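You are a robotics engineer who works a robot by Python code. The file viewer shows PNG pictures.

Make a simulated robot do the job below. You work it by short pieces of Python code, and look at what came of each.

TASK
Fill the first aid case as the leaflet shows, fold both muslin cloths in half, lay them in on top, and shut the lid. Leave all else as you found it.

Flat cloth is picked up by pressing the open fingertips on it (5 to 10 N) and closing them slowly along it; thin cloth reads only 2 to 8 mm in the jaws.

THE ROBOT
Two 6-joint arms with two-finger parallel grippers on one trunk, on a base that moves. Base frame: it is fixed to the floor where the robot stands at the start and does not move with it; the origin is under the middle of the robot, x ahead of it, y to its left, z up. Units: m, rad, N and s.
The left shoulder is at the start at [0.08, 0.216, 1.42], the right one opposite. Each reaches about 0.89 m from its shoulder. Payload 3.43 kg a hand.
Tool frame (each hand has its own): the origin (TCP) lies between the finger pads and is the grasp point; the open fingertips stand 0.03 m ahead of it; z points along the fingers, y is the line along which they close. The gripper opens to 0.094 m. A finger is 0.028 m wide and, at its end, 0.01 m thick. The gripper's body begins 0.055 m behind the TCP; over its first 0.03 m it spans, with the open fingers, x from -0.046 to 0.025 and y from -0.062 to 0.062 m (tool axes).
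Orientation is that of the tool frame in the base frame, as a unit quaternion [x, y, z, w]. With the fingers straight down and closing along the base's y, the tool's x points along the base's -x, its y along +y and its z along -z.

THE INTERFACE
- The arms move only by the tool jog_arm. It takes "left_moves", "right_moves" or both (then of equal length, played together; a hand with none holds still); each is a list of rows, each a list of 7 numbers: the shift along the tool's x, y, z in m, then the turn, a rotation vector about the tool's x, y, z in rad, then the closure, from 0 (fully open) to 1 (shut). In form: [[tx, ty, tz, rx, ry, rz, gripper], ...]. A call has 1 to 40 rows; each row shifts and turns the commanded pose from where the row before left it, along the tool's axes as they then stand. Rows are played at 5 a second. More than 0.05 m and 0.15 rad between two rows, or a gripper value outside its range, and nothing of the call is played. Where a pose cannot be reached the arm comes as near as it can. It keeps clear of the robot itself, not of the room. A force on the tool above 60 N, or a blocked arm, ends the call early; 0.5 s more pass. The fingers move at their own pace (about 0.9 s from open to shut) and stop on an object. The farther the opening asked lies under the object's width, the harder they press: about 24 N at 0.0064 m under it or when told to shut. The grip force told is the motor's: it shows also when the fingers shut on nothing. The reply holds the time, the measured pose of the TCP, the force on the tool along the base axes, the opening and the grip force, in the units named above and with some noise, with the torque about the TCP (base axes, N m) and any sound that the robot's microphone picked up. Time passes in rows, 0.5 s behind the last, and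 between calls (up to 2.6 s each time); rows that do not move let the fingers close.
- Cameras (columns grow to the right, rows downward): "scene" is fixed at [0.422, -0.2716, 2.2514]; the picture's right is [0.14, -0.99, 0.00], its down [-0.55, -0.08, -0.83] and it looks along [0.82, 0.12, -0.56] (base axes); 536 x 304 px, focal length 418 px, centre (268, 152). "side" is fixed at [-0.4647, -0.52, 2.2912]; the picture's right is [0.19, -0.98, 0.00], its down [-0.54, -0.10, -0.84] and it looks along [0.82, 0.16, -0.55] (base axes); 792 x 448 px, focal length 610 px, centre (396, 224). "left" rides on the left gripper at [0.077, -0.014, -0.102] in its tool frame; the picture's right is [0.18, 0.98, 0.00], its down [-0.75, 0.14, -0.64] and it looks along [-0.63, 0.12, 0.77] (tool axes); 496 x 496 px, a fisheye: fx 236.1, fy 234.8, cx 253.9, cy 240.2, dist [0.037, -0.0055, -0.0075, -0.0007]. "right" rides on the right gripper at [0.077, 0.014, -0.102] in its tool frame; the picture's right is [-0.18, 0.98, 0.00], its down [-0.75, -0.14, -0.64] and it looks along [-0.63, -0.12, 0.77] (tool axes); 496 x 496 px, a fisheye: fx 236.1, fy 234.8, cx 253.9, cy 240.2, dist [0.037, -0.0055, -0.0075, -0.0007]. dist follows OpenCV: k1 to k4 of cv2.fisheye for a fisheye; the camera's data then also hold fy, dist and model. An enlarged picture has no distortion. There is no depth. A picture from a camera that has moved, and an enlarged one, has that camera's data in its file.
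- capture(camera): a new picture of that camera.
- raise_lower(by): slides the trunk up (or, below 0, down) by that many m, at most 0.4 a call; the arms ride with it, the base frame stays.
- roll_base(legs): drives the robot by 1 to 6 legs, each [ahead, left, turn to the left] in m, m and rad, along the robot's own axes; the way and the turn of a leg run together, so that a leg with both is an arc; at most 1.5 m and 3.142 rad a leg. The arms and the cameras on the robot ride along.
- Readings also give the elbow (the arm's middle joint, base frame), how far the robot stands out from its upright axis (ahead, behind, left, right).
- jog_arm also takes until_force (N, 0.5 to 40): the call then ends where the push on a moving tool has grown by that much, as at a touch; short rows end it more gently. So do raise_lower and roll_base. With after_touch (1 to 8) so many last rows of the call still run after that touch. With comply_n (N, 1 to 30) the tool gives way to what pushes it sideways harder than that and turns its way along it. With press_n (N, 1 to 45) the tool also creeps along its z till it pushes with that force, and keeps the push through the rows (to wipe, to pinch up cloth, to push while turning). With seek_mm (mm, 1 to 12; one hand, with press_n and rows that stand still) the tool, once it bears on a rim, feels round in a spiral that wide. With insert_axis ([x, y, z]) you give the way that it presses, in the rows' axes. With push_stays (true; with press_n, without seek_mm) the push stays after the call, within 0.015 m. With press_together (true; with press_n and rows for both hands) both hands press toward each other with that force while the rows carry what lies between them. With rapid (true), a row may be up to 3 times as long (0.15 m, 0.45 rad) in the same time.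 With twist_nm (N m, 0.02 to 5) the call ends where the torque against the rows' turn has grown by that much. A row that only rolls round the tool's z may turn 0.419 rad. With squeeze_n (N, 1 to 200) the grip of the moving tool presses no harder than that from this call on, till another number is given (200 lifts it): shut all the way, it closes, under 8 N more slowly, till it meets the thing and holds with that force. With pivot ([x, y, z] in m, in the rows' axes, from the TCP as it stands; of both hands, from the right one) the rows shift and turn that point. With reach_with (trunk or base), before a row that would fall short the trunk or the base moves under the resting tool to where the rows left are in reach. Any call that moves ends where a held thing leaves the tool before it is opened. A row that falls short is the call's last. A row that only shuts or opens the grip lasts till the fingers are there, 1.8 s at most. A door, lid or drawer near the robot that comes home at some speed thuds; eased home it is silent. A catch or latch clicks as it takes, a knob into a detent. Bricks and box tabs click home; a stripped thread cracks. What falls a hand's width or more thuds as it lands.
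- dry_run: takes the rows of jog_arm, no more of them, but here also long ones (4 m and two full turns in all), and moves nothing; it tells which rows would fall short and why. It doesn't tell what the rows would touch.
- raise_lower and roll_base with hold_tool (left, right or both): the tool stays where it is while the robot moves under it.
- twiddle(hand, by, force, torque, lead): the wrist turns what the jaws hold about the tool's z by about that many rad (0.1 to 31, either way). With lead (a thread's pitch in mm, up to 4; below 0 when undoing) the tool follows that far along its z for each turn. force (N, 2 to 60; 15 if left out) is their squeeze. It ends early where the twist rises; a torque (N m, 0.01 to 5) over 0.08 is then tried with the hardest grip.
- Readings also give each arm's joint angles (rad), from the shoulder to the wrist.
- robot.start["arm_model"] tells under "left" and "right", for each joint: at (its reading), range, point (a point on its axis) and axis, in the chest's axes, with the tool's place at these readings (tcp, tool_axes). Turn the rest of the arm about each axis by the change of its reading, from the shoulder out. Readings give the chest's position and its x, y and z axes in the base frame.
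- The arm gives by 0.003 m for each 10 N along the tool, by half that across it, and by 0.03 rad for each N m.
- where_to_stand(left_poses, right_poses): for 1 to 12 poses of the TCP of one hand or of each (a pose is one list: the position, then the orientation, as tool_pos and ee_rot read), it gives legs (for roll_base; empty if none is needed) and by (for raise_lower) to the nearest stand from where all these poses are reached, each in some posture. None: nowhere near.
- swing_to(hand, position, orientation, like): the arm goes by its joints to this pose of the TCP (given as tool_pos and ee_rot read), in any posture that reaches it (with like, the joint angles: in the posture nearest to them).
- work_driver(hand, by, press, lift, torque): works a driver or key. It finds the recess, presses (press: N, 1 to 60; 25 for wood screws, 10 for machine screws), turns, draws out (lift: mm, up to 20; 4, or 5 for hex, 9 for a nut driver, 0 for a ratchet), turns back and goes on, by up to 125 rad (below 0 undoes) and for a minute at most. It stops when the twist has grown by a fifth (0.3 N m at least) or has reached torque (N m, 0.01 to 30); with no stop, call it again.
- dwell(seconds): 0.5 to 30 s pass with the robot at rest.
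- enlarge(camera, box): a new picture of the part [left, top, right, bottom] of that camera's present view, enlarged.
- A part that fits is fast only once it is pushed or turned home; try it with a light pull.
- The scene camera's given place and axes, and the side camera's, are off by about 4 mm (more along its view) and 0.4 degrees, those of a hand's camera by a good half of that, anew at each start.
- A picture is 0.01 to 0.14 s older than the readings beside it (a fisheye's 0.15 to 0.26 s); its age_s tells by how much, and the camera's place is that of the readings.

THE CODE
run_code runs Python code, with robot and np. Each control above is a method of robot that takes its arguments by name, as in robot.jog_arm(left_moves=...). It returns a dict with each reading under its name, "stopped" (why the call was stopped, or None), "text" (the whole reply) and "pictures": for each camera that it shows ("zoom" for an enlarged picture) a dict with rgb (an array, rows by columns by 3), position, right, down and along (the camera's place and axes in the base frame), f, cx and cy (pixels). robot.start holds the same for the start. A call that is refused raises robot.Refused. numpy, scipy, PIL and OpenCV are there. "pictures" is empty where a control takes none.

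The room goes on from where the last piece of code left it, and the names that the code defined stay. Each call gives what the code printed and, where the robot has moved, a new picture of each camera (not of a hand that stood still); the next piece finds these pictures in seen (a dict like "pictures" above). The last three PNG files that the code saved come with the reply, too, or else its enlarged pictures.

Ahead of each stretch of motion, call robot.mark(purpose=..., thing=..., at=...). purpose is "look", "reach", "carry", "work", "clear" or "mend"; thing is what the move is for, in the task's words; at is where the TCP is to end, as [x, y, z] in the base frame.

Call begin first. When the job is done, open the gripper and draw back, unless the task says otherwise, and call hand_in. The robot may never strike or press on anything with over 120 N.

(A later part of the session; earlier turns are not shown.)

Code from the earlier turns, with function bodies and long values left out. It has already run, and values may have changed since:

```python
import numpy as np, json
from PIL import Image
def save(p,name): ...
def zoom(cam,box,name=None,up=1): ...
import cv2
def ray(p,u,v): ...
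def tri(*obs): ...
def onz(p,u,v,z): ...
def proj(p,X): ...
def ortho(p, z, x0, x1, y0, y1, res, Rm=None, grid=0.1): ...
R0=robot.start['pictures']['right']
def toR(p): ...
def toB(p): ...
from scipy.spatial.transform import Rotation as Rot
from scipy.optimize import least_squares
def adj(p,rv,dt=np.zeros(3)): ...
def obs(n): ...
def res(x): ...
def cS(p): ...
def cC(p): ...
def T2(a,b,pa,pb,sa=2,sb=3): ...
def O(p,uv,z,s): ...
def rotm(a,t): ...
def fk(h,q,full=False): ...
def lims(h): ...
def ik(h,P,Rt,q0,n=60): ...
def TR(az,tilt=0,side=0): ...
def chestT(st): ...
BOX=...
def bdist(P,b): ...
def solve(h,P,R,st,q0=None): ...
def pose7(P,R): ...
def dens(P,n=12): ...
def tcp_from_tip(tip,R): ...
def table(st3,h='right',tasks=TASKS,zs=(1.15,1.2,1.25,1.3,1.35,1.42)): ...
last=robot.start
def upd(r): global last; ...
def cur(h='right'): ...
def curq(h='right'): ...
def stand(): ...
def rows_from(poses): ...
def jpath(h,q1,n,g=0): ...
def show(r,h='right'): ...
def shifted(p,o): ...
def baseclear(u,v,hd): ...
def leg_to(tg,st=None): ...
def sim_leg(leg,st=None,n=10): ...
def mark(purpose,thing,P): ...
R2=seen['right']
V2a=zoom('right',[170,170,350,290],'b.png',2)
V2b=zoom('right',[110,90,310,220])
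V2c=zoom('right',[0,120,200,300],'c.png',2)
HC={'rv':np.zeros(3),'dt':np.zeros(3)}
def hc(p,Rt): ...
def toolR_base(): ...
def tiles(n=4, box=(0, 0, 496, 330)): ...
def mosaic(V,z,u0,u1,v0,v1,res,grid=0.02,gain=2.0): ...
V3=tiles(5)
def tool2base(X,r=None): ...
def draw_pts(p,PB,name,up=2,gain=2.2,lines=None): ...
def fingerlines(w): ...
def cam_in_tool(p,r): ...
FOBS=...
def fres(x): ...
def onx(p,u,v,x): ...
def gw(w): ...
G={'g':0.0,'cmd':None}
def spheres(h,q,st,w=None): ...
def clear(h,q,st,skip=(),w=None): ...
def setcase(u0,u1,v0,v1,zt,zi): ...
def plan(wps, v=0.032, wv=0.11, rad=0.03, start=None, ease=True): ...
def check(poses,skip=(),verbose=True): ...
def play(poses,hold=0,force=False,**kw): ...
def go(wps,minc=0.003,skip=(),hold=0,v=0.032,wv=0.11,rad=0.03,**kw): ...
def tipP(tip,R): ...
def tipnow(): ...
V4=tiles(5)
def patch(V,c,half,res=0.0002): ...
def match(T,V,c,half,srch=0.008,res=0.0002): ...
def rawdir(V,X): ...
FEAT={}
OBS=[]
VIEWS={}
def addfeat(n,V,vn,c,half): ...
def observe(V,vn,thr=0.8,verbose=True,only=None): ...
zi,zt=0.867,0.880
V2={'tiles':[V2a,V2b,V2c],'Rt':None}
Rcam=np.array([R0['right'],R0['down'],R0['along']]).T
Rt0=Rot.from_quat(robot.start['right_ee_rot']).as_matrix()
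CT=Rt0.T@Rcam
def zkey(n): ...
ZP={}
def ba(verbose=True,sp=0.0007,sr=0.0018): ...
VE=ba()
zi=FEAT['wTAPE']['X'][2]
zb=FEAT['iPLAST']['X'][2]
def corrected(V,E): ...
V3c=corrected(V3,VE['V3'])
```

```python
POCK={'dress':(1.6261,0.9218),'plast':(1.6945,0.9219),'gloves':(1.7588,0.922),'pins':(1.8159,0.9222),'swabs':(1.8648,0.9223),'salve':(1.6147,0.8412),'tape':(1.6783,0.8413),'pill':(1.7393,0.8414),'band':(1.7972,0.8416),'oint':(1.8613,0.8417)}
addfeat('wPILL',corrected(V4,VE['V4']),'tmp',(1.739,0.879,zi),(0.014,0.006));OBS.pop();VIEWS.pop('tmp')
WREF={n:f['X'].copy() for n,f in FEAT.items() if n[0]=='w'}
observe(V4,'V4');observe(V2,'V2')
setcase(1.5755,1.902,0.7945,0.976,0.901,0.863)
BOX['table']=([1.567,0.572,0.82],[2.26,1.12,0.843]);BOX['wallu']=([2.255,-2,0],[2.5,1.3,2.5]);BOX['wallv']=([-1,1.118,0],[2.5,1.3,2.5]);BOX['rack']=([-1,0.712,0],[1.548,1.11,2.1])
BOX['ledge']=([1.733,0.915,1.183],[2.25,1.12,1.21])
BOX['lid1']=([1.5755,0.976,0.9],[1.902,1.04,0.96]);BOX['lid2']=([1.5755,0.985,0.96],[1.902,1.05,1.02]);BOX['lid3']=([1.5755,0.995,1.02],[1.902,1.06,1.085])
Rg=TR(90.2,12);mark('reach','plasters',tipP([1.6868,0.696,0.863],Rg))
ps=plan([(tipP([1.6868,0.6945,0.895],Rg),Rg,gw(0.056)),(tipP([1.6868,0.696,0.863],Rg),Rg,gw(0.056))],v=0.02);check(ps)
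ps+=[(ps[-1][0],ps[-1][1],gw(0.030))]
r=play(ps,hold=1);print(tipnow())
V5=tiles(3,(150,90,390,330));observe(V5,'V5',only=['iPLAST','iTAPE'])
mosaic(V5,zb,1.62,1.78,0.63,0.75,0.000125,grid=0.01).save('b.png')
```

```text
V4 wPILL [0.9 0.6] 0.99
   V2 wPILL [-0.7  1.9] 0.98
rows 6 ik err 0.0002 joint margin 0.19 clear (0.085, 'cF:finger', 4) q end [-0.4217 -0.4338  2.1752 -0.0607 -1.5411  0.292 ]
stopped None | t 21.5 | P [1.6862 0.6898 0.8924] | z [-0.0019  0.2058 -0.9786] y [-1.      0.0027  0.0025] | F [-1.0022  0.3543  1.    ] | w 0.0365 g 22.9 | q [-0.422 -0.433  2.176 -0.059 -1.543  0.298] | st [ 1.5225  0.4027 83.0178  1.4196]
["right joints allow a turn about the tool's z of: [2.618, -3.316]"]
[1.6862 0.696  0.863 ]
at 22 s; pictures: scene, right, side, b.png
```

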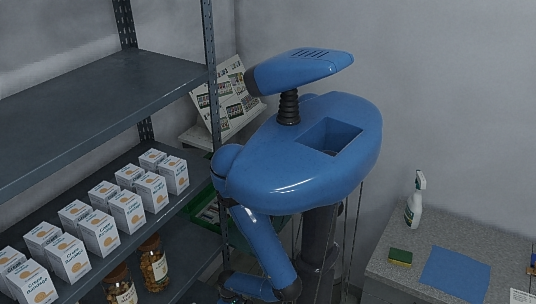

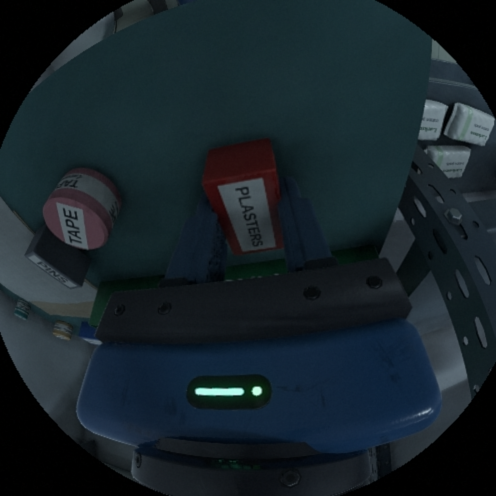

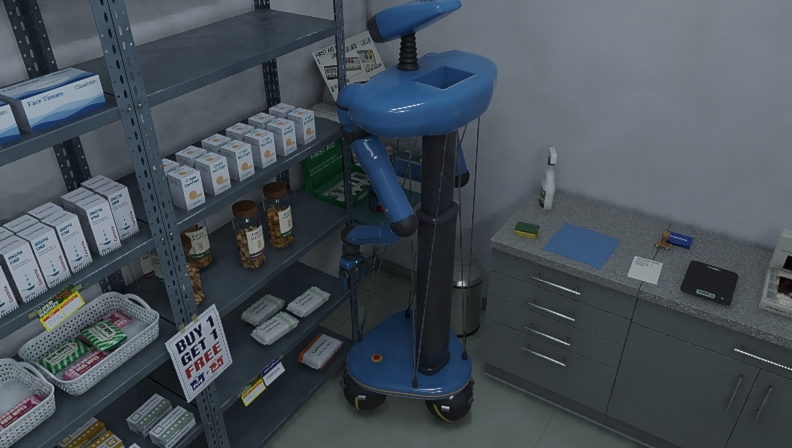

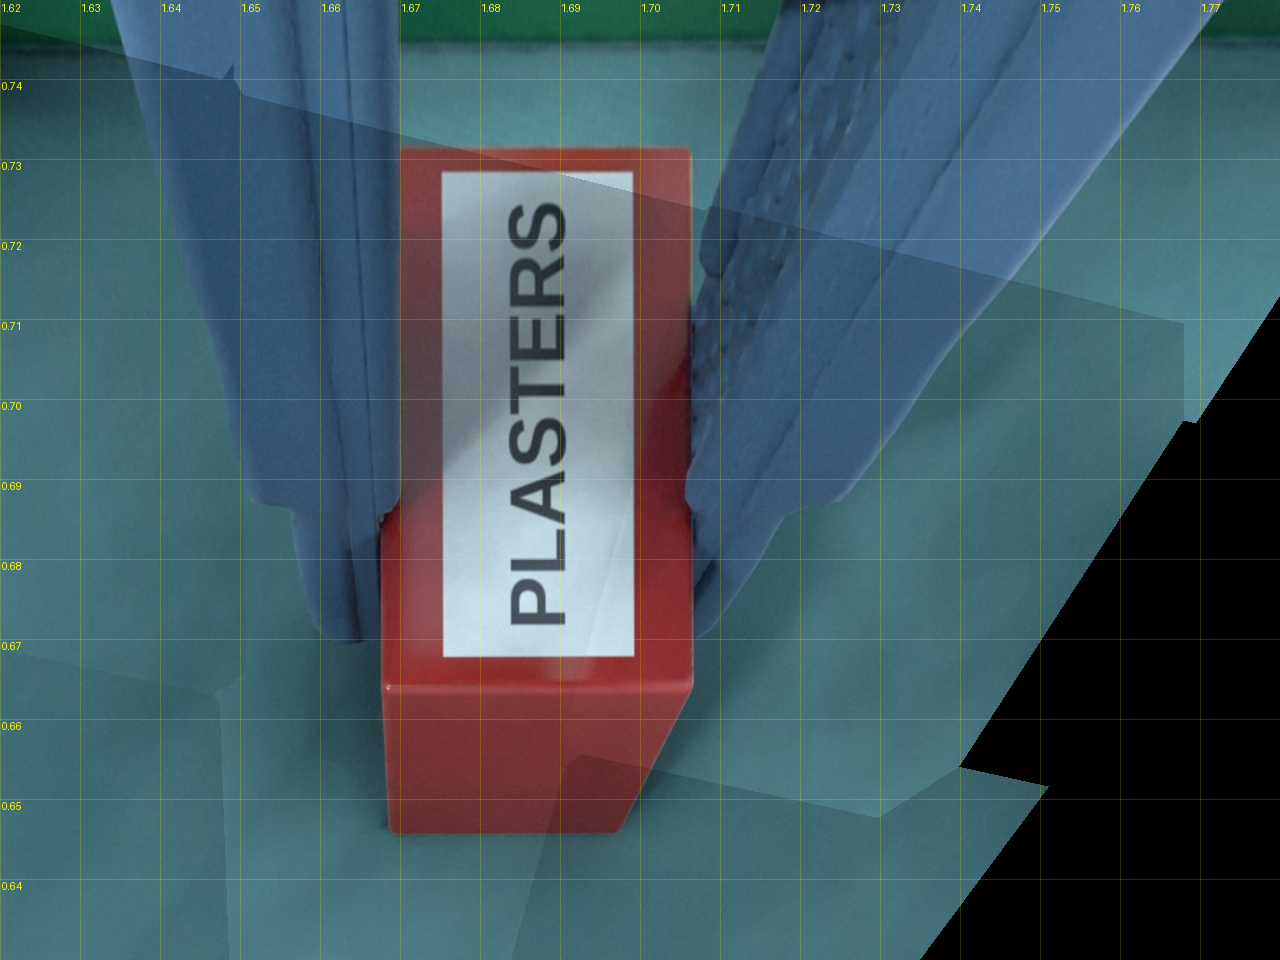

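```python
FEAT['iPLAST']['live']=False
G['held']=0.037;g=G['g'];Rp=TR(90.2,12);tp=np.array([1.6945-0.0008,0.9219-0.001,0.8925])
mark('carry','plasters',tipP(tp-[0,0,0.024],Rp))
t0=tipnow()
go([(tipP([t0[0],t0[1]+0.01,0.945],Rp),Rp,g),(tipP([tp[0],tp[1]-0.005,0.945],Rp),Rp,g),(tipP(tp,Rp),Rp,g)],rad=0.04);print(tipnow())
V6=tiles(4,(60,60,460,330));observe(V6,'V6')
mosaic(V6,zi,1.60,1.79,0.82,0.98,0.00016,grid=0.01).save('a.png')
mosaic(V6,tipnow()[2]-0.0205,1.60,1.79,0.82,0.98,0.00016,grid=0.01).save('b.png')
```

```text
rows 13 ik err 0.0001 joint margin 0.14 clear (0.026, 'ledge:fore', 11) q end [-0.2469  0.1881  1.6607 -0.0252 -1.641   0.1171]
stopped None | t 24.5 | P [1.6934 0.9149 0.9224] | z [ 0.0004  0.2107 -0.9775] y [-1.     -0.0069 -0.0019] | F [-0.2779  0.4275  1.3   ] | w 0.0362 g 23.5 | q [-0.25   0.187  1.665 -0.028 -1.642  0.115] | st [ 1.5225  0.4029 83.0178  1.4196]
["right joints allow a turn about the tool's z of: [2.793, -2.967]"]
[1.6934 0.9212 0.8931]
   V6 wPILL [-0.3 -7.8] 0.95
at 24 s; pictures: scene, right, side, a.png, b.png
```

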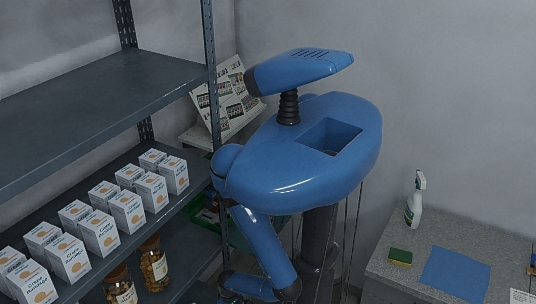

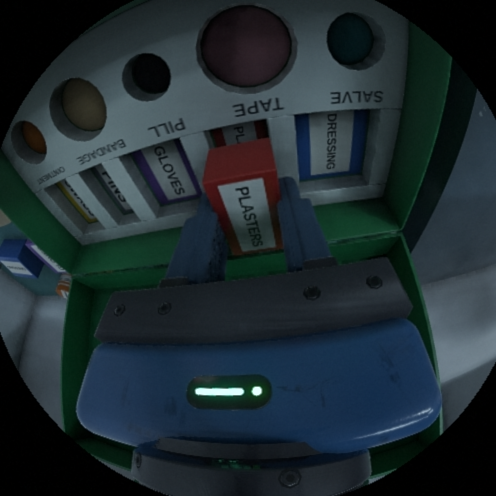

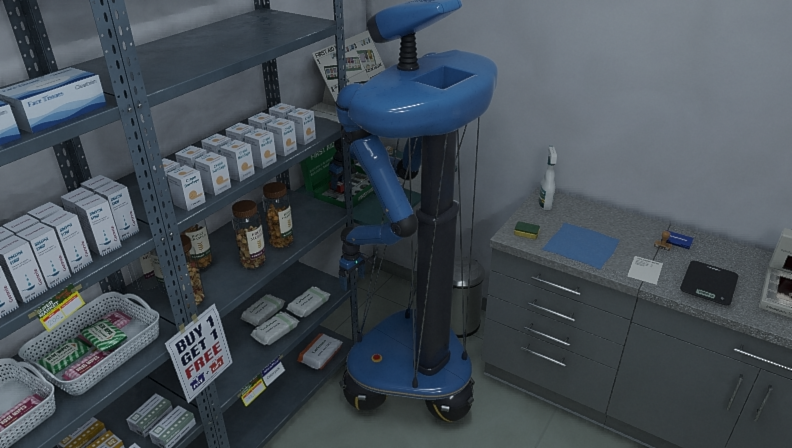

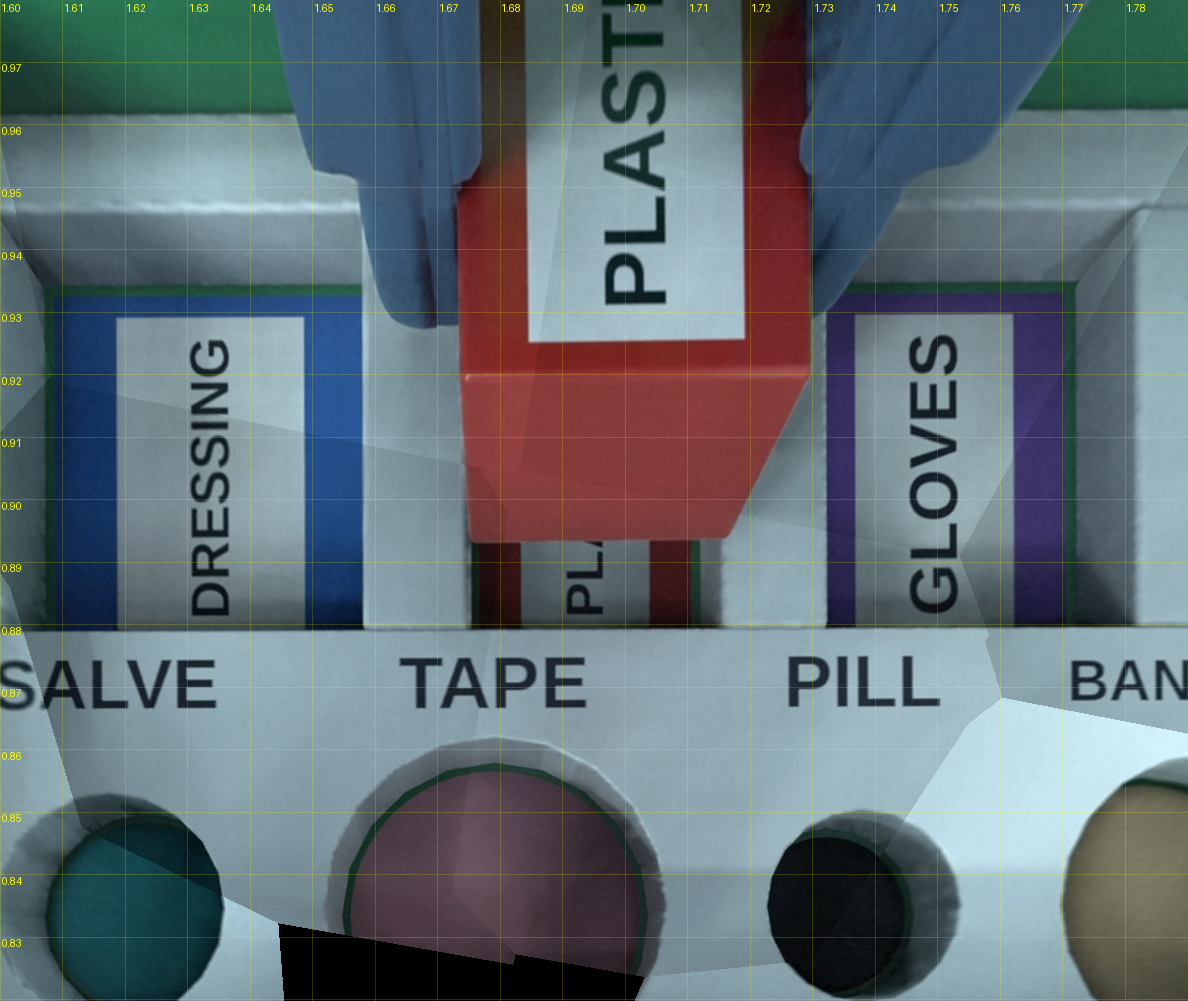

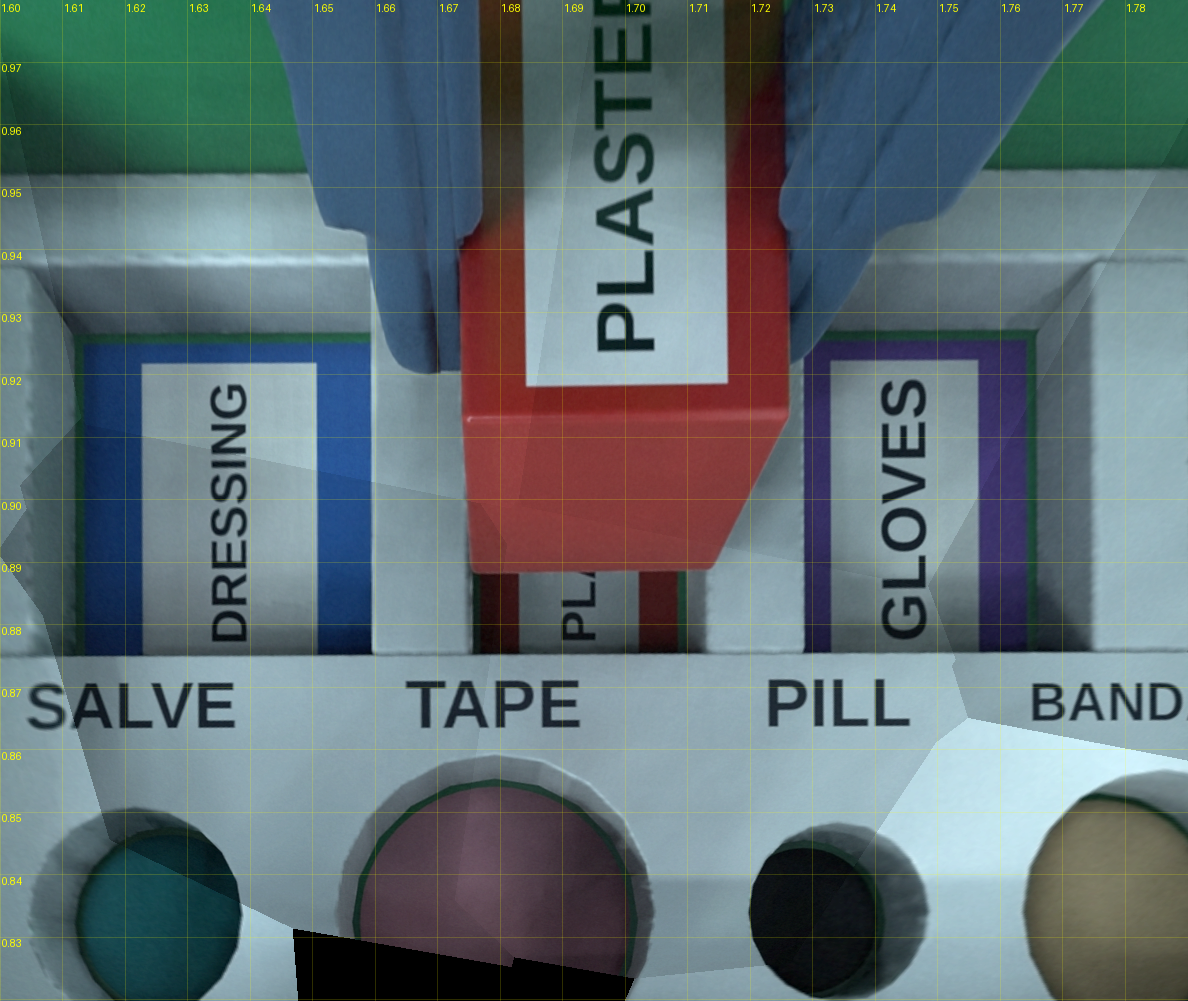

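```python
def observe(V,vn,thr=0.8,verbose=True,only=None,srch=0.008,off=(0,0,0)):
    VIEWS[vn]=V;out={}
    for n,f in FEAT.items():
        if not f['live'] or (only and n not in only) or any(o[0]==n and o[1]==vn for o in OBS): continue
        X,s=match(f['T'],V,f['X']+np.array(off),f['half'],srch)
        if s>thr:
            OBS.append((n,vn,rawdir(V,X)));out[n]=(X-f['X'])[:2]
            if verbose: print('  ',vn,n,np.round((X-f['X'])[:2]*1000,1),round(s,2))
    return out
observe(V6,'V6',0.7,off=(0,-0.008,0))
for vn in ('V3','V4','V5','V6'):
    V=VIEWS[vn];p=V['tiles'][0];print(vn,toR(p['position']),V['pose'][0],V['Rt'].T@(p['position']-toB(V['pose'][0])))
print(last['chest axes'],last['chest position'],last['robot x, y, heading'])
VE=ba()
for n in FEAT: print(n,FEAT[n]['X'])
```

```text
V6 wSALVE [ 3.6 -8.2] 0.97
   V6 wTAPE [ 1.5 -8. ] 0.94
   V6 wBAND [-2.2 -8.1] 0.96
   V6 wAGE [-2.9 -8.2] 0.97
   V6 wOINT [-4.4 -8.3] 0.92
V3 [1.8146 0.6184 1.099 ] [1.8323 0.7251 1.0294] [ 0.0777  0.0142 -0.1016]
V4 [1.6759 0.5834 1.0376] [1.6899 0.6806 0.9548] [ 0.0775  0.014  -0.1015]
V5 [1.672  0.593  0.9758] [1.6862 0.6898 0.8924] [ 0.0776  0.0141 -0.1015]
V6 [1.6795 0.8177 1.0055] [1.6934 0.9149 0.9224] [ 0.0773  0.0144 -0.1017]
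[[0.4802, 0.8772, -0.0001], [-0.8772, 0.4802, 0.0], [0.0, 0.0001, 1.0]] [1.5635, -0.189, 1.4196] [1.5637, -0.191, 1.069]
HC [-0.0035  0.0135  0.0005 -0.0036  0.0011  0.0011] z {'box': 0.8783, 'iBAND': 0.8772, 'iOINT': 0.884, 'iPILL': 0.8796, 'iSALV': 0.8787, 'iTAPE': 0.879, 'ins': 0.8629} rms 0.24
  V2 [-2.1  1.8 -0.7] [ 1.8  1.6 -1.1]
  V3 [-0.3  1.   1.1] [-1.  -1.3  0.9]
  V4 [-0.2  0.1 -1.1] [-0.  -1.  -0.9]
  V6 [ 1.  -0.7  0.7] [-0.2  1.   1.4]
wSALVE [1.615  0.8723 0.8629]
wTAPE [1.6783 0.8726 0.8629]
wBAND [1.7865 0.873  0.8629]
wAGE [1.81   0.8729 0.8629]
wOINT [1.8596 0.8733 0.8629]
iPLAST [1.6868 0.6926 0.8783]
iTAPE [1.8064 0.6674 0.879 ]
iPINS [1.8893 0.714  0.8783]
iGLOV [1.9505 0.961  0.8783]
iSWAB [1.9411 1.0519 0.8783]
iOINT [2.0169 1.0394 0.884 ]
iBAND [2.1829 0.9559 0.8772]
iSALV [2.208  0.8454 0.8787]
iPILL [2.2088 0.758  0.8796]
wPILL [1.7394 0.8728 0.8629]
at 24 s; pictures: none, as the robot has not moved
```

```python
def fres(x):
    r=[]
    for p,u,v,X in FOBS: r+=list((proj(adj(p,x[:3],x[3:6]),np.array(X))[0]-[u,v])/p['f']/0.003)
    return np.r_[r,x[:3]/0.008,x[3:6]/0.003]
def retemplate(n,vn):
    V=VIEWS[vn];f=FEAT[n];p=hc(V['tiles'][0],V['Rt'])['position'];d=Rot.from_rotvec(V['Rt']@HC['rv']).apply([o[2] for o in OBS if o[0]==n and o[1]==vn][0])
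    f['T']=patch(V,toR(p+d*(f['X'][2]-p[2])/d[2]),f['half'])
VE=ba()
for n in FEAT: retemplate(n,'V6' if n in('wSALVE','wTAPE','wPILL') else 'V3')
observe(V5,'V5',0.75,only=['iTAPE','iPINS','iSALV','iBAND'])
VE=ba();print(np.round(fres(np.r_[HC['rv'],HC['dt']]),1))
zi=FEAT['wTAPE']['X'][2];zb=FEAT['iPINS']['X'][2]
mosaic(V6,zi,1.56,1.92,0.79,0.98,0.00025,grid=0.01).save('a.png')
mosaic(V3,zi,1.56,1.92,0.79,0.98,0.00025,grid=0.01).save('b.png')
a=mosaic(V4,zb,1.655,1.725,0.63,0.74,0.000125,grid=0.01);b=mosaic(V5,zb,1.655,1.725,0.63,0.74,0.000125,grid=0.01)
def hcat(ims):
    W=sum(i.width for i in ims);o=Image.new('RGB',(W,max(i.height for i in ims)));x=0
    for i in ims:o.paste(i,(x,0));x+=i.width
    return o
hcat([a,b]).save('c.png')
```

```text
HC [-0.0048  0.0212  0.0012 -0.0046  0.001   0.0005] z {'box': 0.8785, 'iBAND': 0.8756, 'iOINT': 0.884, 'iPILL': 0.8795, 'iSALV': 0.8779, 'iTAPE': 0.8794, 'ins': 0.862} rms 0.23
  V2 [-1.6  0.8 -0.5] [ 2.   1.9 -0.5]
  V3 [0.2 0.6 1.2] [-0.8 -1.   0.7]
  V4 [-0.  -0.5 -0.9] [-0.  -1.3 -0.4]
  V6 [ 0.8 -0.2  0.3] [-0.2  0.7  0.4]
HC [-0.0048  0.0212  0.0012 -0.0046  0.001   0.0005] z {'box': 0.8785, 'iBAND': 0.8756, 'iOINT': 0.884, 'iPILL': 0.8795, 'iSALV': 0.8779, 'iTAPE': 0.8794, 'ins': 0.862} rms 0.23
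  V2 [-1.6  0.8 -0.5] [ 2.   1.9 -0.5]
  V3 [0.2 0.6 1.2] [-0.8 -1.   0.7]
  V4 [-0.  -0.5 -0.9] [-0.  -1.3 -0.4]
  V6 [ 0.8 -0.2  0.3] [-0.2  0.7  0.4]
[ 0.1 -0.9  0.4  1.6 -0.3  0.2 -0.1 -0.4 -0.6  2.7  0.2 -1.5  0.3  0.2]
at 24 s; pictures: a.png, b.png, c.png
```

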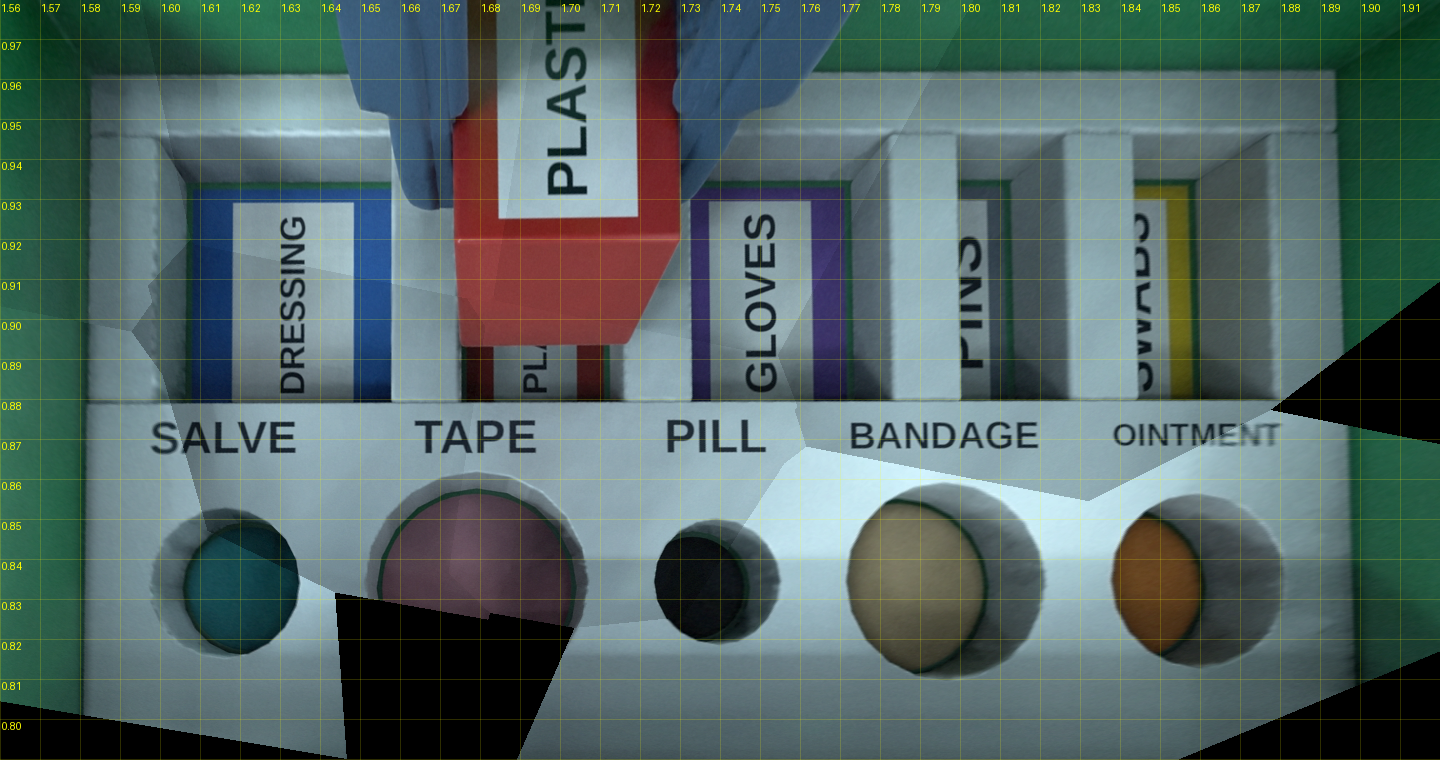

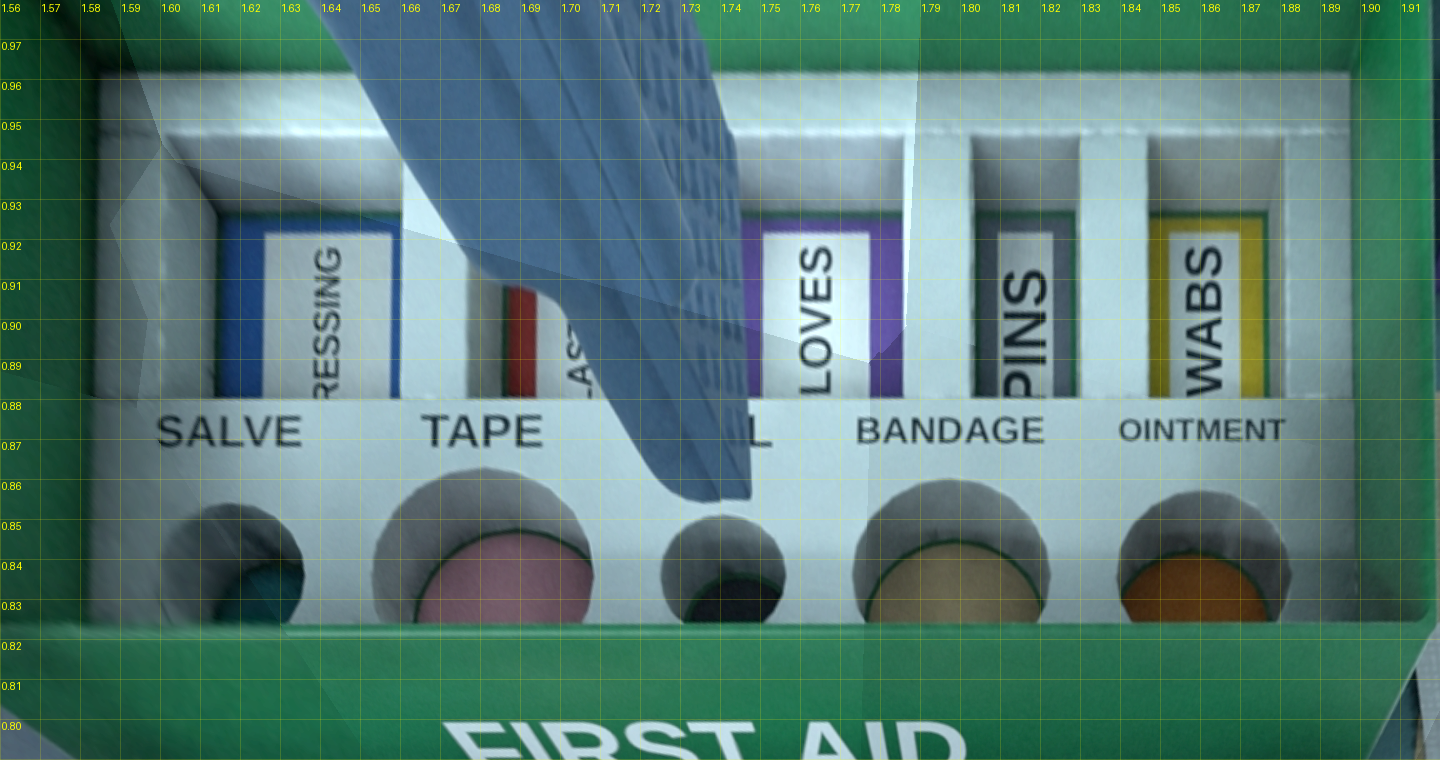

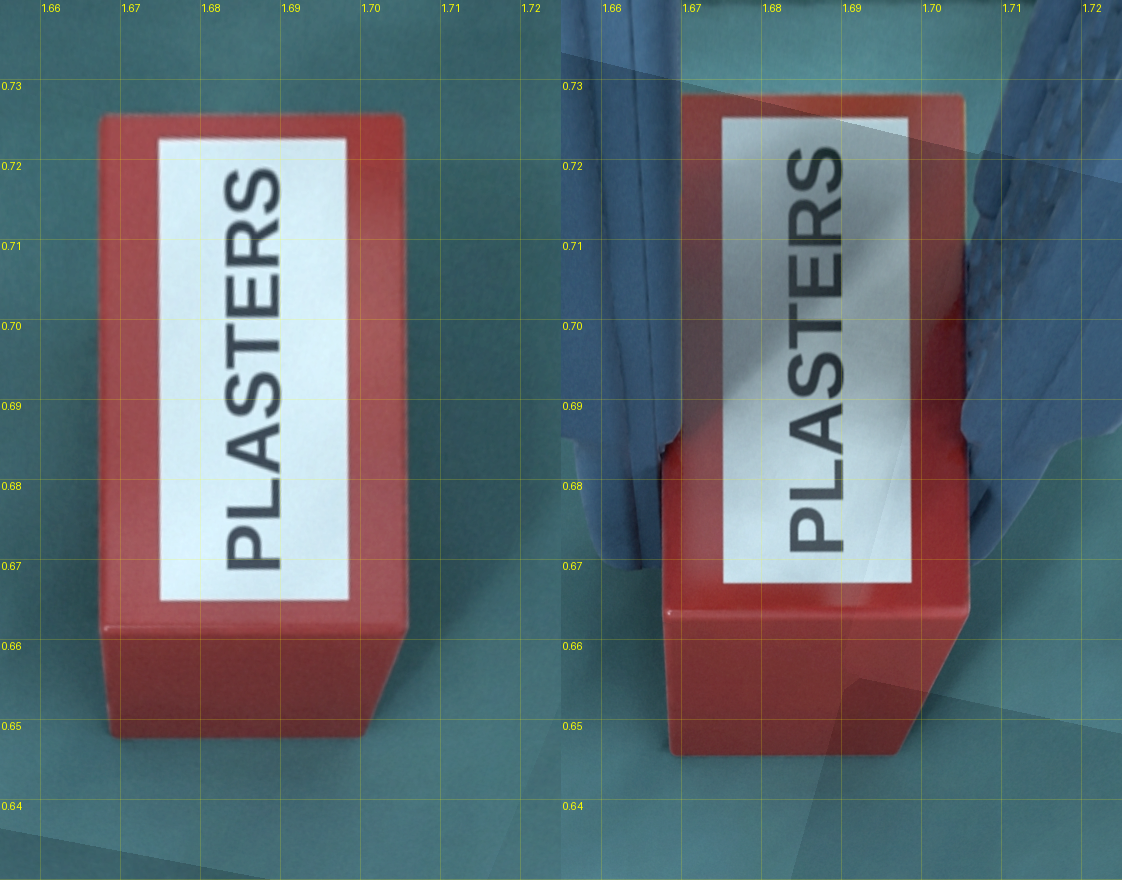

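```python
HC['rv'],HC['dt']=np.array([-0.0005,-0.0003,0.0004]),np.array([-0.0018,0.0015,0.0022])
r=robot.capture(camera='right');print(r['text']);print(r['pictures']['right']['age_s'],[t['age_s'] for t in V6['tiles']][:4])
V6b=tiles(4,(60,60,460,330));print(V6b['tiles'][0]['position'],V6['tiles'][0]['position'],V6b['tiles'][0]['along'],V6['tiles'][0]['along'])
for n in ('wSALVE','wTAPE','wPILL','wBAND','wOINT'):
    f=FEAT[n];print(n,match(f['T'],V6,f['X'],f['half']),match(f['T'],V6b,f['X'],f['half']))
mosaic(V6b,0.863,1.56,1.92,0.79,0.98,0.00025,grid=0.01).save('a.png')
```

```text
taken
0.249 [0.249, 0.249, 0.249, 0.249]
[1.8629 0.1383 1.0055] [1.8629 0.1383 1.0055] [ 0.3933  0.6814 -0.6173] [ 0.3933  0.6814 -0.6173]
wSALVE (array([1.616 , 0.8711, 0.862 ]), 0.9878965616226196) (array([1.616 , 0.8711, 0.862 ]), 0.988036572933197)
wTAPE (array([1.6787, 0.8714, 0.862 ]), 0.9927860498428345) (array([1.6787, 0.8714, 0.862 ]), 0.9925860166549683)
wPILL (array([1.7392, 0.8716, 0.862 ]), 0.9985793828964233) (array([1.7392, 0.8717, 0.862 ]), 0.9983980059623718)
wBAND (array([1.7859, 0.8717, 0.862 ]), 0.984251081943512) (array([1.7859, 0.8717, 0.862 ]), 0.9845147132873535)
wOINT (array([1.8588, 0.8721, 0.862 ]), 0.9498570561408997) (array([1.8588, 0.8721, 0.862 ]), 0.950629472732544)
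at 24 s; pictures: a.png
```

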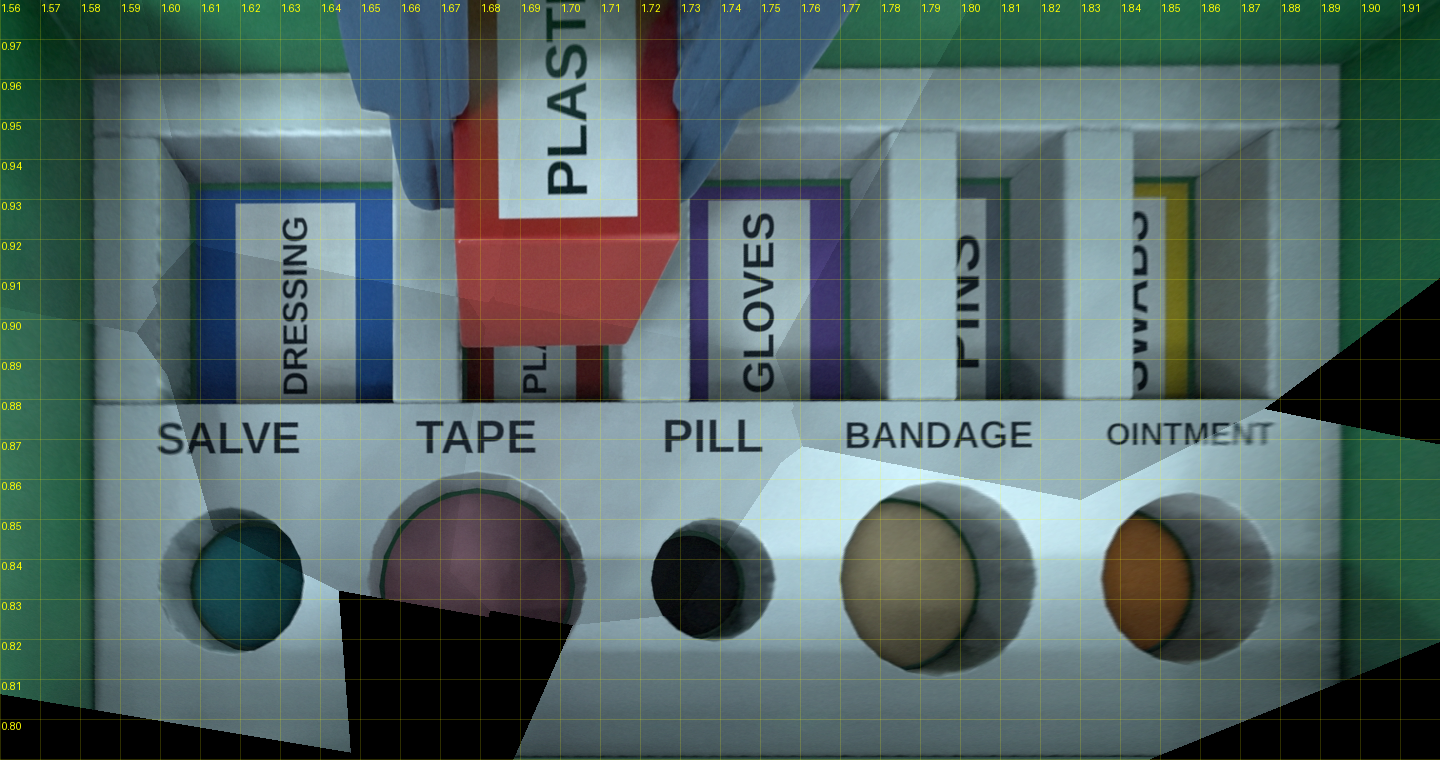

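```python
r=robot.dwell(seconds=0.5);show(r)
V7=tiles(4,(60,60,460,330))
for n in ('wSALVE','wTAPE','wPILL','wBAND','wOINT'):
    f=FEAT[n];print(n,match(f['T'],V7,f['X'],f['half']))
mosaic(V7,0.863,1.56,1.92,0.79,0.98,0.00025,grid=0.01).save('a.png')
```

```text
stopped None | t 25.0 | P [1.6932 0.9147 0.9227] | z [ 0.0004  0.2107 -0.9775] y [-1.     -0.0069 -0.0019] | F [-0.2779  0.4275  1.4   ] | w 0.0362 g 23.7 | q [-0.25   0.187  1.665 -0.028 -1.642  0.115] | st [ 1.5225  0.4028 83.0178  1.4196]
wSALVE (array([1.6132, 0.8732, 0.862 ]), 0.9458066821098328)
wTAPE (array([1.6785, 0.8736, 0.862 ]), 0.9317346811294556)
wPILL (array([1.7419, 0.8738, 0.862 ]), 0.9365490078926086)
wBAND (array([1.7909, 0.8739, 0.862 ]), 0.8588992357254028)
wOINT (array([1.8669, 0.8743, 0.862 ]), 0.7763391733169556)
at 25 s; pictures: scene, side, a.png
```

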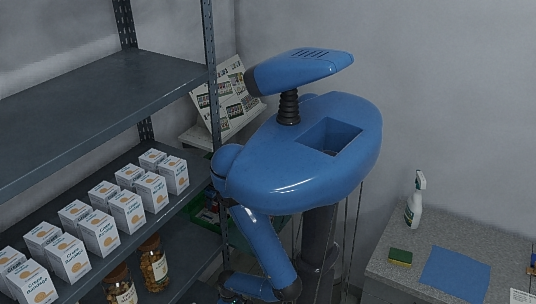

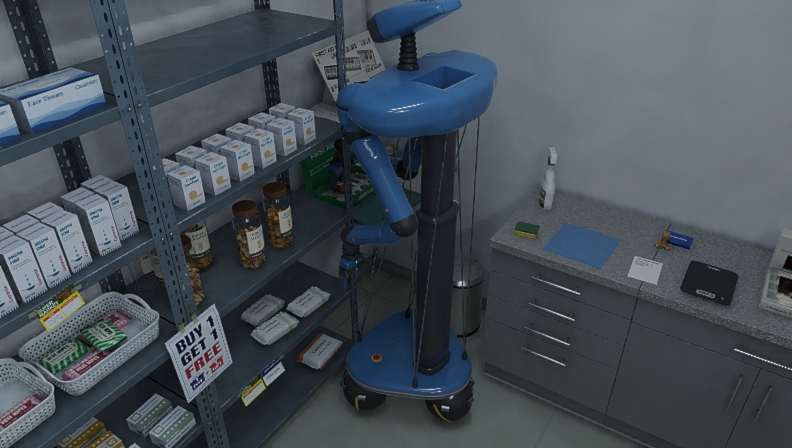

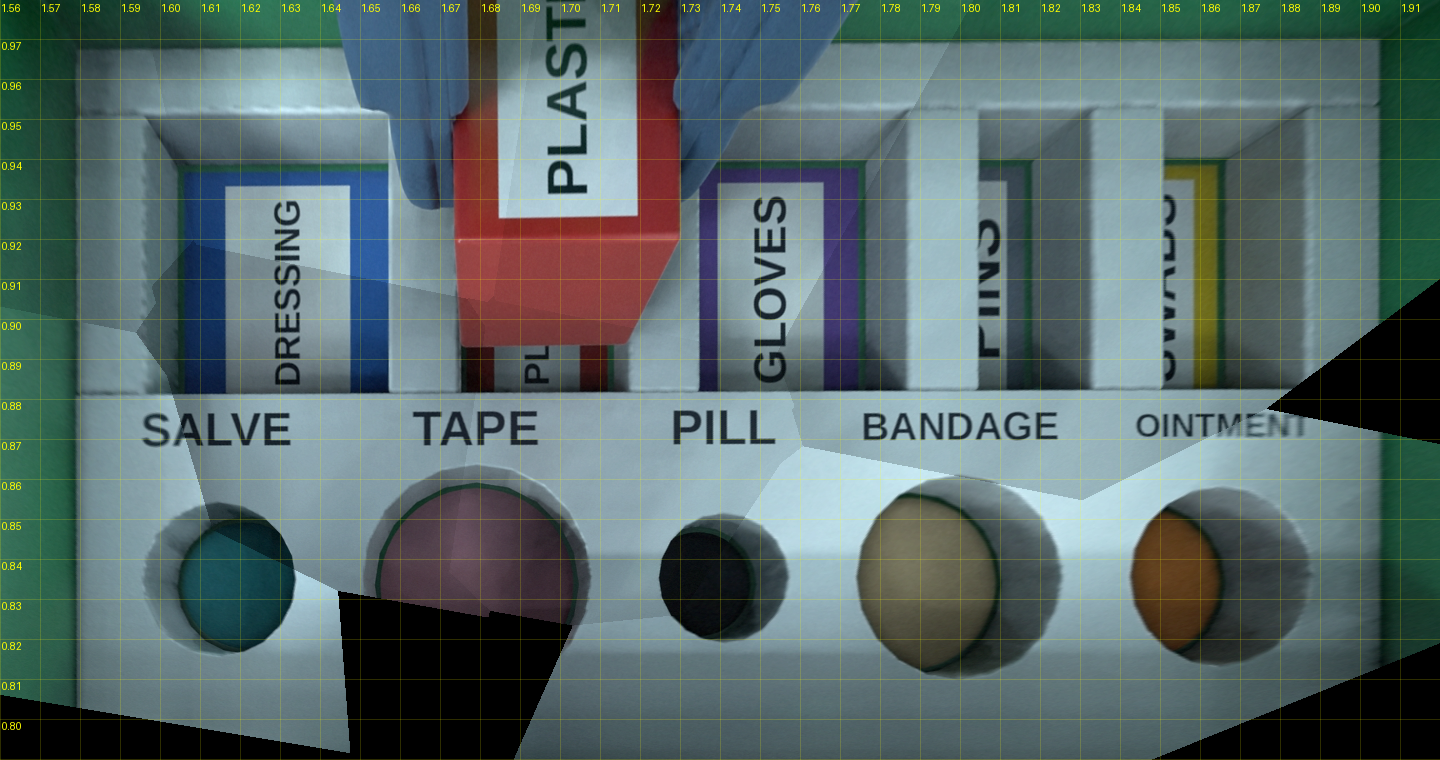

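```python
SIG={'V2':(0.02,0.02,0.001,0.01),'V3':(0.01,0.01,0.001,0.004),'V4':(0.01,0.01,0.01,0.004),'V6':(0.003,0.003,0.01,0.003)}
def fres(x):
    r=[]
    for p,u,v,X in FOBS: r+=list((proj(adj(p,x[:3],x[3:6]),np.array(X))[0]-[u,v])/p['f']/0.003)
    return np.r_[r,x[:3]/0.003,x[3:6]/0.002]
def ba(verbose=True,sp=0.0007,sr=0.0015):
    fn=sorted({o[0] for o in OBS});vn=[v for v in VIEWS if any(o[1]==v for o in OBS)];zk=sorted({zkey(n) for n in fn})
    z0=[np.mean([FEAT[n]['X'][2] for n in fn if zkey(n)==k]) for k in zk]
    x0=np.r_[HC['rv'],HC['dt'],z0,np.ravel([FEAT[n]['X'][:2] for n in fn]),np.zeros(6*len(vn))];a=6+len(zk);b=a+2*len(fn)
    fi=np.array([fn.index(o[0]) for o in OBS]);vi=np.array([vn.index(o[1]) for o in OBS]);zi_=np.array([zk.index(zkey(n)) for n in fn]);D=np.array([o[2] for o in OBS])
    Rts=np.array([VIEWS[v]['Rt'] for v in vn]);C0=np.array([VIEWS[v]['tiles'][0]['position'] for v in vn])
    SG=np.array([[sr,sr,SIG[v][3],*SIG[v][:3]] if v in SIG else [sr]*3+[sp]*3 for v in vn])
    def f(x):
        X=toB(np.c_[x[a:b].reshape(-1,2),x[6:a][zi_]]);E=x[b:].reshape(-1,6)
        C=C0+Rts@x[3:6]+E[:,3:];rv=Rts@x[:3]+E[:,:3];d=Rot.from_rotvec(rv[vi]).apply(D);w=X[fi]-C[vi]
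        r=np.cross(d,w/np.linalg.norm(w,axis=1)[:,None]).ravel()/0.0008
        pri=[(x[6+i]-(ZP[k][0] if k in ZP else (0.883 if k[0] in 'ib' and k!='ins' else z0[i])))/(ZP[k][1] if k in ZP else 0.01) for i,k in enumerate(zk)]
        return np.r_[r,fres(x[:6]),(E/SG).ravel(),pri]
    so=least_squares(f,x0,loss='soft_l1',f_scale=2);x=so.x;HC['rv'],HC['dt']=x[:3].copy(),x[3:6].copy()
    for i,n in enumerate(fn): FEAT[n]['X']=np.r_[x[a+2*i:a+2*i+2],x[6+zi_[i]]]
    VE={v:x[b+6*i:b+6*i+6] for i,v in enumerate(vn)}
    if verbose:
        print('HC',x[:6],'z',dict(zip(zk,np.round(x[6:a],4).tolist())),'rms',np.sqrt(np.mean(so.fun[:3*len(OBS)]**2)).round(2))
        for v in vn[-6:]: print(' ',v,np.round(VE[v][:3]*1000,1),np.round(toR(VE[v][3:])*1000,1))
    return VE
for n in FEAT:
    FEAT[n]['X'][2]=0.869 if n[0]=='w' else 0.882
FEAT['iPLAST']['live']=True
observe(V7,'V7',0.75,only=[n for n in FEAT if n[0]=='w'])
observe(V5,'V5',0.7,only=['iPLAST','iTAPE','iPINS','iSALV','iBAND']);FEAT['iPLAST']['live']=False
VE=ba()
for n in FEAT: print(n,FEAT[n]['X'])
```

```text
V7 wSALVE [ 1.4 -1.3] 0.98
   V7 wTAPE [ 0.2 -1.2] 0.99
   V7 wBAND [-1.3 -1. ] 0.97
   V7 wAGE [-1.5 -1. ] 0.97
   V7 wOINT [-1.8 -0.9] 0.94
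   V7 wPILL [-0.7 -1.1] 0.99
HC [-0.0048  0.0014  0.0007 -0.0019  0.0009  0.0018] z {'box': 0.8821, 'iBAND': 0.8828, 'iOINT': 0.883, 'iPILL': 0.8827, 'iSALV': 0.8828, 'iTAPE': 0.8823, 'ins': 0.8688} rms 0.14
  V3 [ 0.5 -0.4  0.1] [-3.  -1.7  1.7]
  V4 [ 0.6 -0.4 -1.4] [0.2 0.2 0.2]
  V2 [-1.1  2.2 -0.9] [ 2.2  3.  -1.7]
  V6 [0.  0.1 0.3] [-0.  -0.2  6.2]
  V7 [0.  0.  0.1] [ 0.  0. -0.]
wSALVE [1.6158 0.8707 0.8688]
wTAPE [1.6785 0.8709 0.8688]
wBAND [1.7853 0.8712 0.8688]
wAGE [1.8084 0.8711 0.8688]
wOINT [1.8574 0.8714 0.8688]
iPLAST [1.6869 0.6928 0.8821]
iTAPE [1.8046 0.668  0.8823]
iPINS [1.8865 0.7139 0.8821]
iGLOV [1.9492 0.9628 0.8821]
iSWAB [1.9406 1.0563 0.8821]
iOINT [2.0215 1.0528 0.883 ]
iBAND [2.1789 0.9545 0.8828]
iSALV [2.2038 0.8449 0.8828]
iPILL [2.2042 0.758  0.8827]
wPILL [1.7388 0.8711 0.8688]
at 25 s; pictures: none, as the robot has not moved
```

```python
def hp(I):
    I=cv2.GaussianBlur(I,(0,0),1.2)+3;return I/cv2.GaussianBlur(I,(0,0),12)
def match(T,V,c,half,srch=0.008,res=0.0002):
    I=patch(V,c,(half[0]+srch,half[1]+srch),res)
    if I is None: return None,0
    m=cv2.matchTemplate(hp(I),hp(T),cv2.TM_CCOEFF_NORMED);i,j=np.unravel_index(m.argmax(),m.shape)
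    if not(0<i<m.shape[0]-1 and 0<j<m.shape[1]-1): return None,0
    di=0.5*(m[i-1,j]-m[i+1,j])/(m[i-1,j]-2*m[i,j]+m[i+1,j]);dj=0.5*(m[i,j-1]-m[i,j+1])/(m[i,j-1]-2*m[i,j]+m[i,j+1])
    return np.array([c[0]+(j+dj-(m.shape[1]-1)/2)*res,c[1]-(i+di-(m.shape[0]-1)/2)*res,c[2]]),float(m[i,j])
for n in FEAT: retemplate(n,'V7' if n in('wSALVE','wTAPE','wPILL','wBAND','wAGE') else 'V3')
FEAT['iPLAST']['live']=True;observe(V5,'V5',0.7,only=['iPLAST','iTAPE','iPINS','iSALV','iBAND']);FEAT['iPLAST']['live']=False
VE=ba();zi=FEAT['wTAPE']['X'][2];zb=FEAT['iPINS']['X'][2]
mosaic(V7,zi,1.57,1.75,0.79,0.97,0.000166,grid=0.01).save('a.png')
mosaic(V7,zi,1.73,1.91,0.79,0.97,0.000166,grid=0.01).save('b.png')
hcat([mosaic(V7,tipnow()[2]-0.0138,1.655,1.735,0.86,0.97,0.000125,grid=0.005),mosaic(V7,tipnow()[2]+0.0191,1.655,1.735,0.86,0.97,0.000125,grid=0.005)]).save('c.png')
```

```text
V5 iPLAST [-0.5 -0.5] 0.93
HC [-0.0046  0.0013  0.0011 -0.0019  0.001   0.0019] z {'box': 0.8818, 'iBAND': 0.8827, 'iOINT': 0.883, 'iPILL': 0.8825, 'iSALV': 0.8826, 'iTAPE': 0.8821, 'ins': 0.8686} rms 0.14
  V3 [ 0.5 -0.4 -0. ] [-3.1 -2.1  1.7]
  V4 [ 0.6 -0.4 -1.6] [-0.1 -0.1  0.2]
  V2 [-1.1  2.2 -1.1] [ 1.8  2.6 -1.7]
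  V5 [-0.  -0.1 -0.1] [0.1 0.  0. ]
  V6 [0.1 0.1 0.3] [-0.2 -0.2  6.2]
  V7 [0.  0.1 0.1] [-0.1  0.  -0. ]
at 25 s; pictures: a.png, b.png, c.png
```

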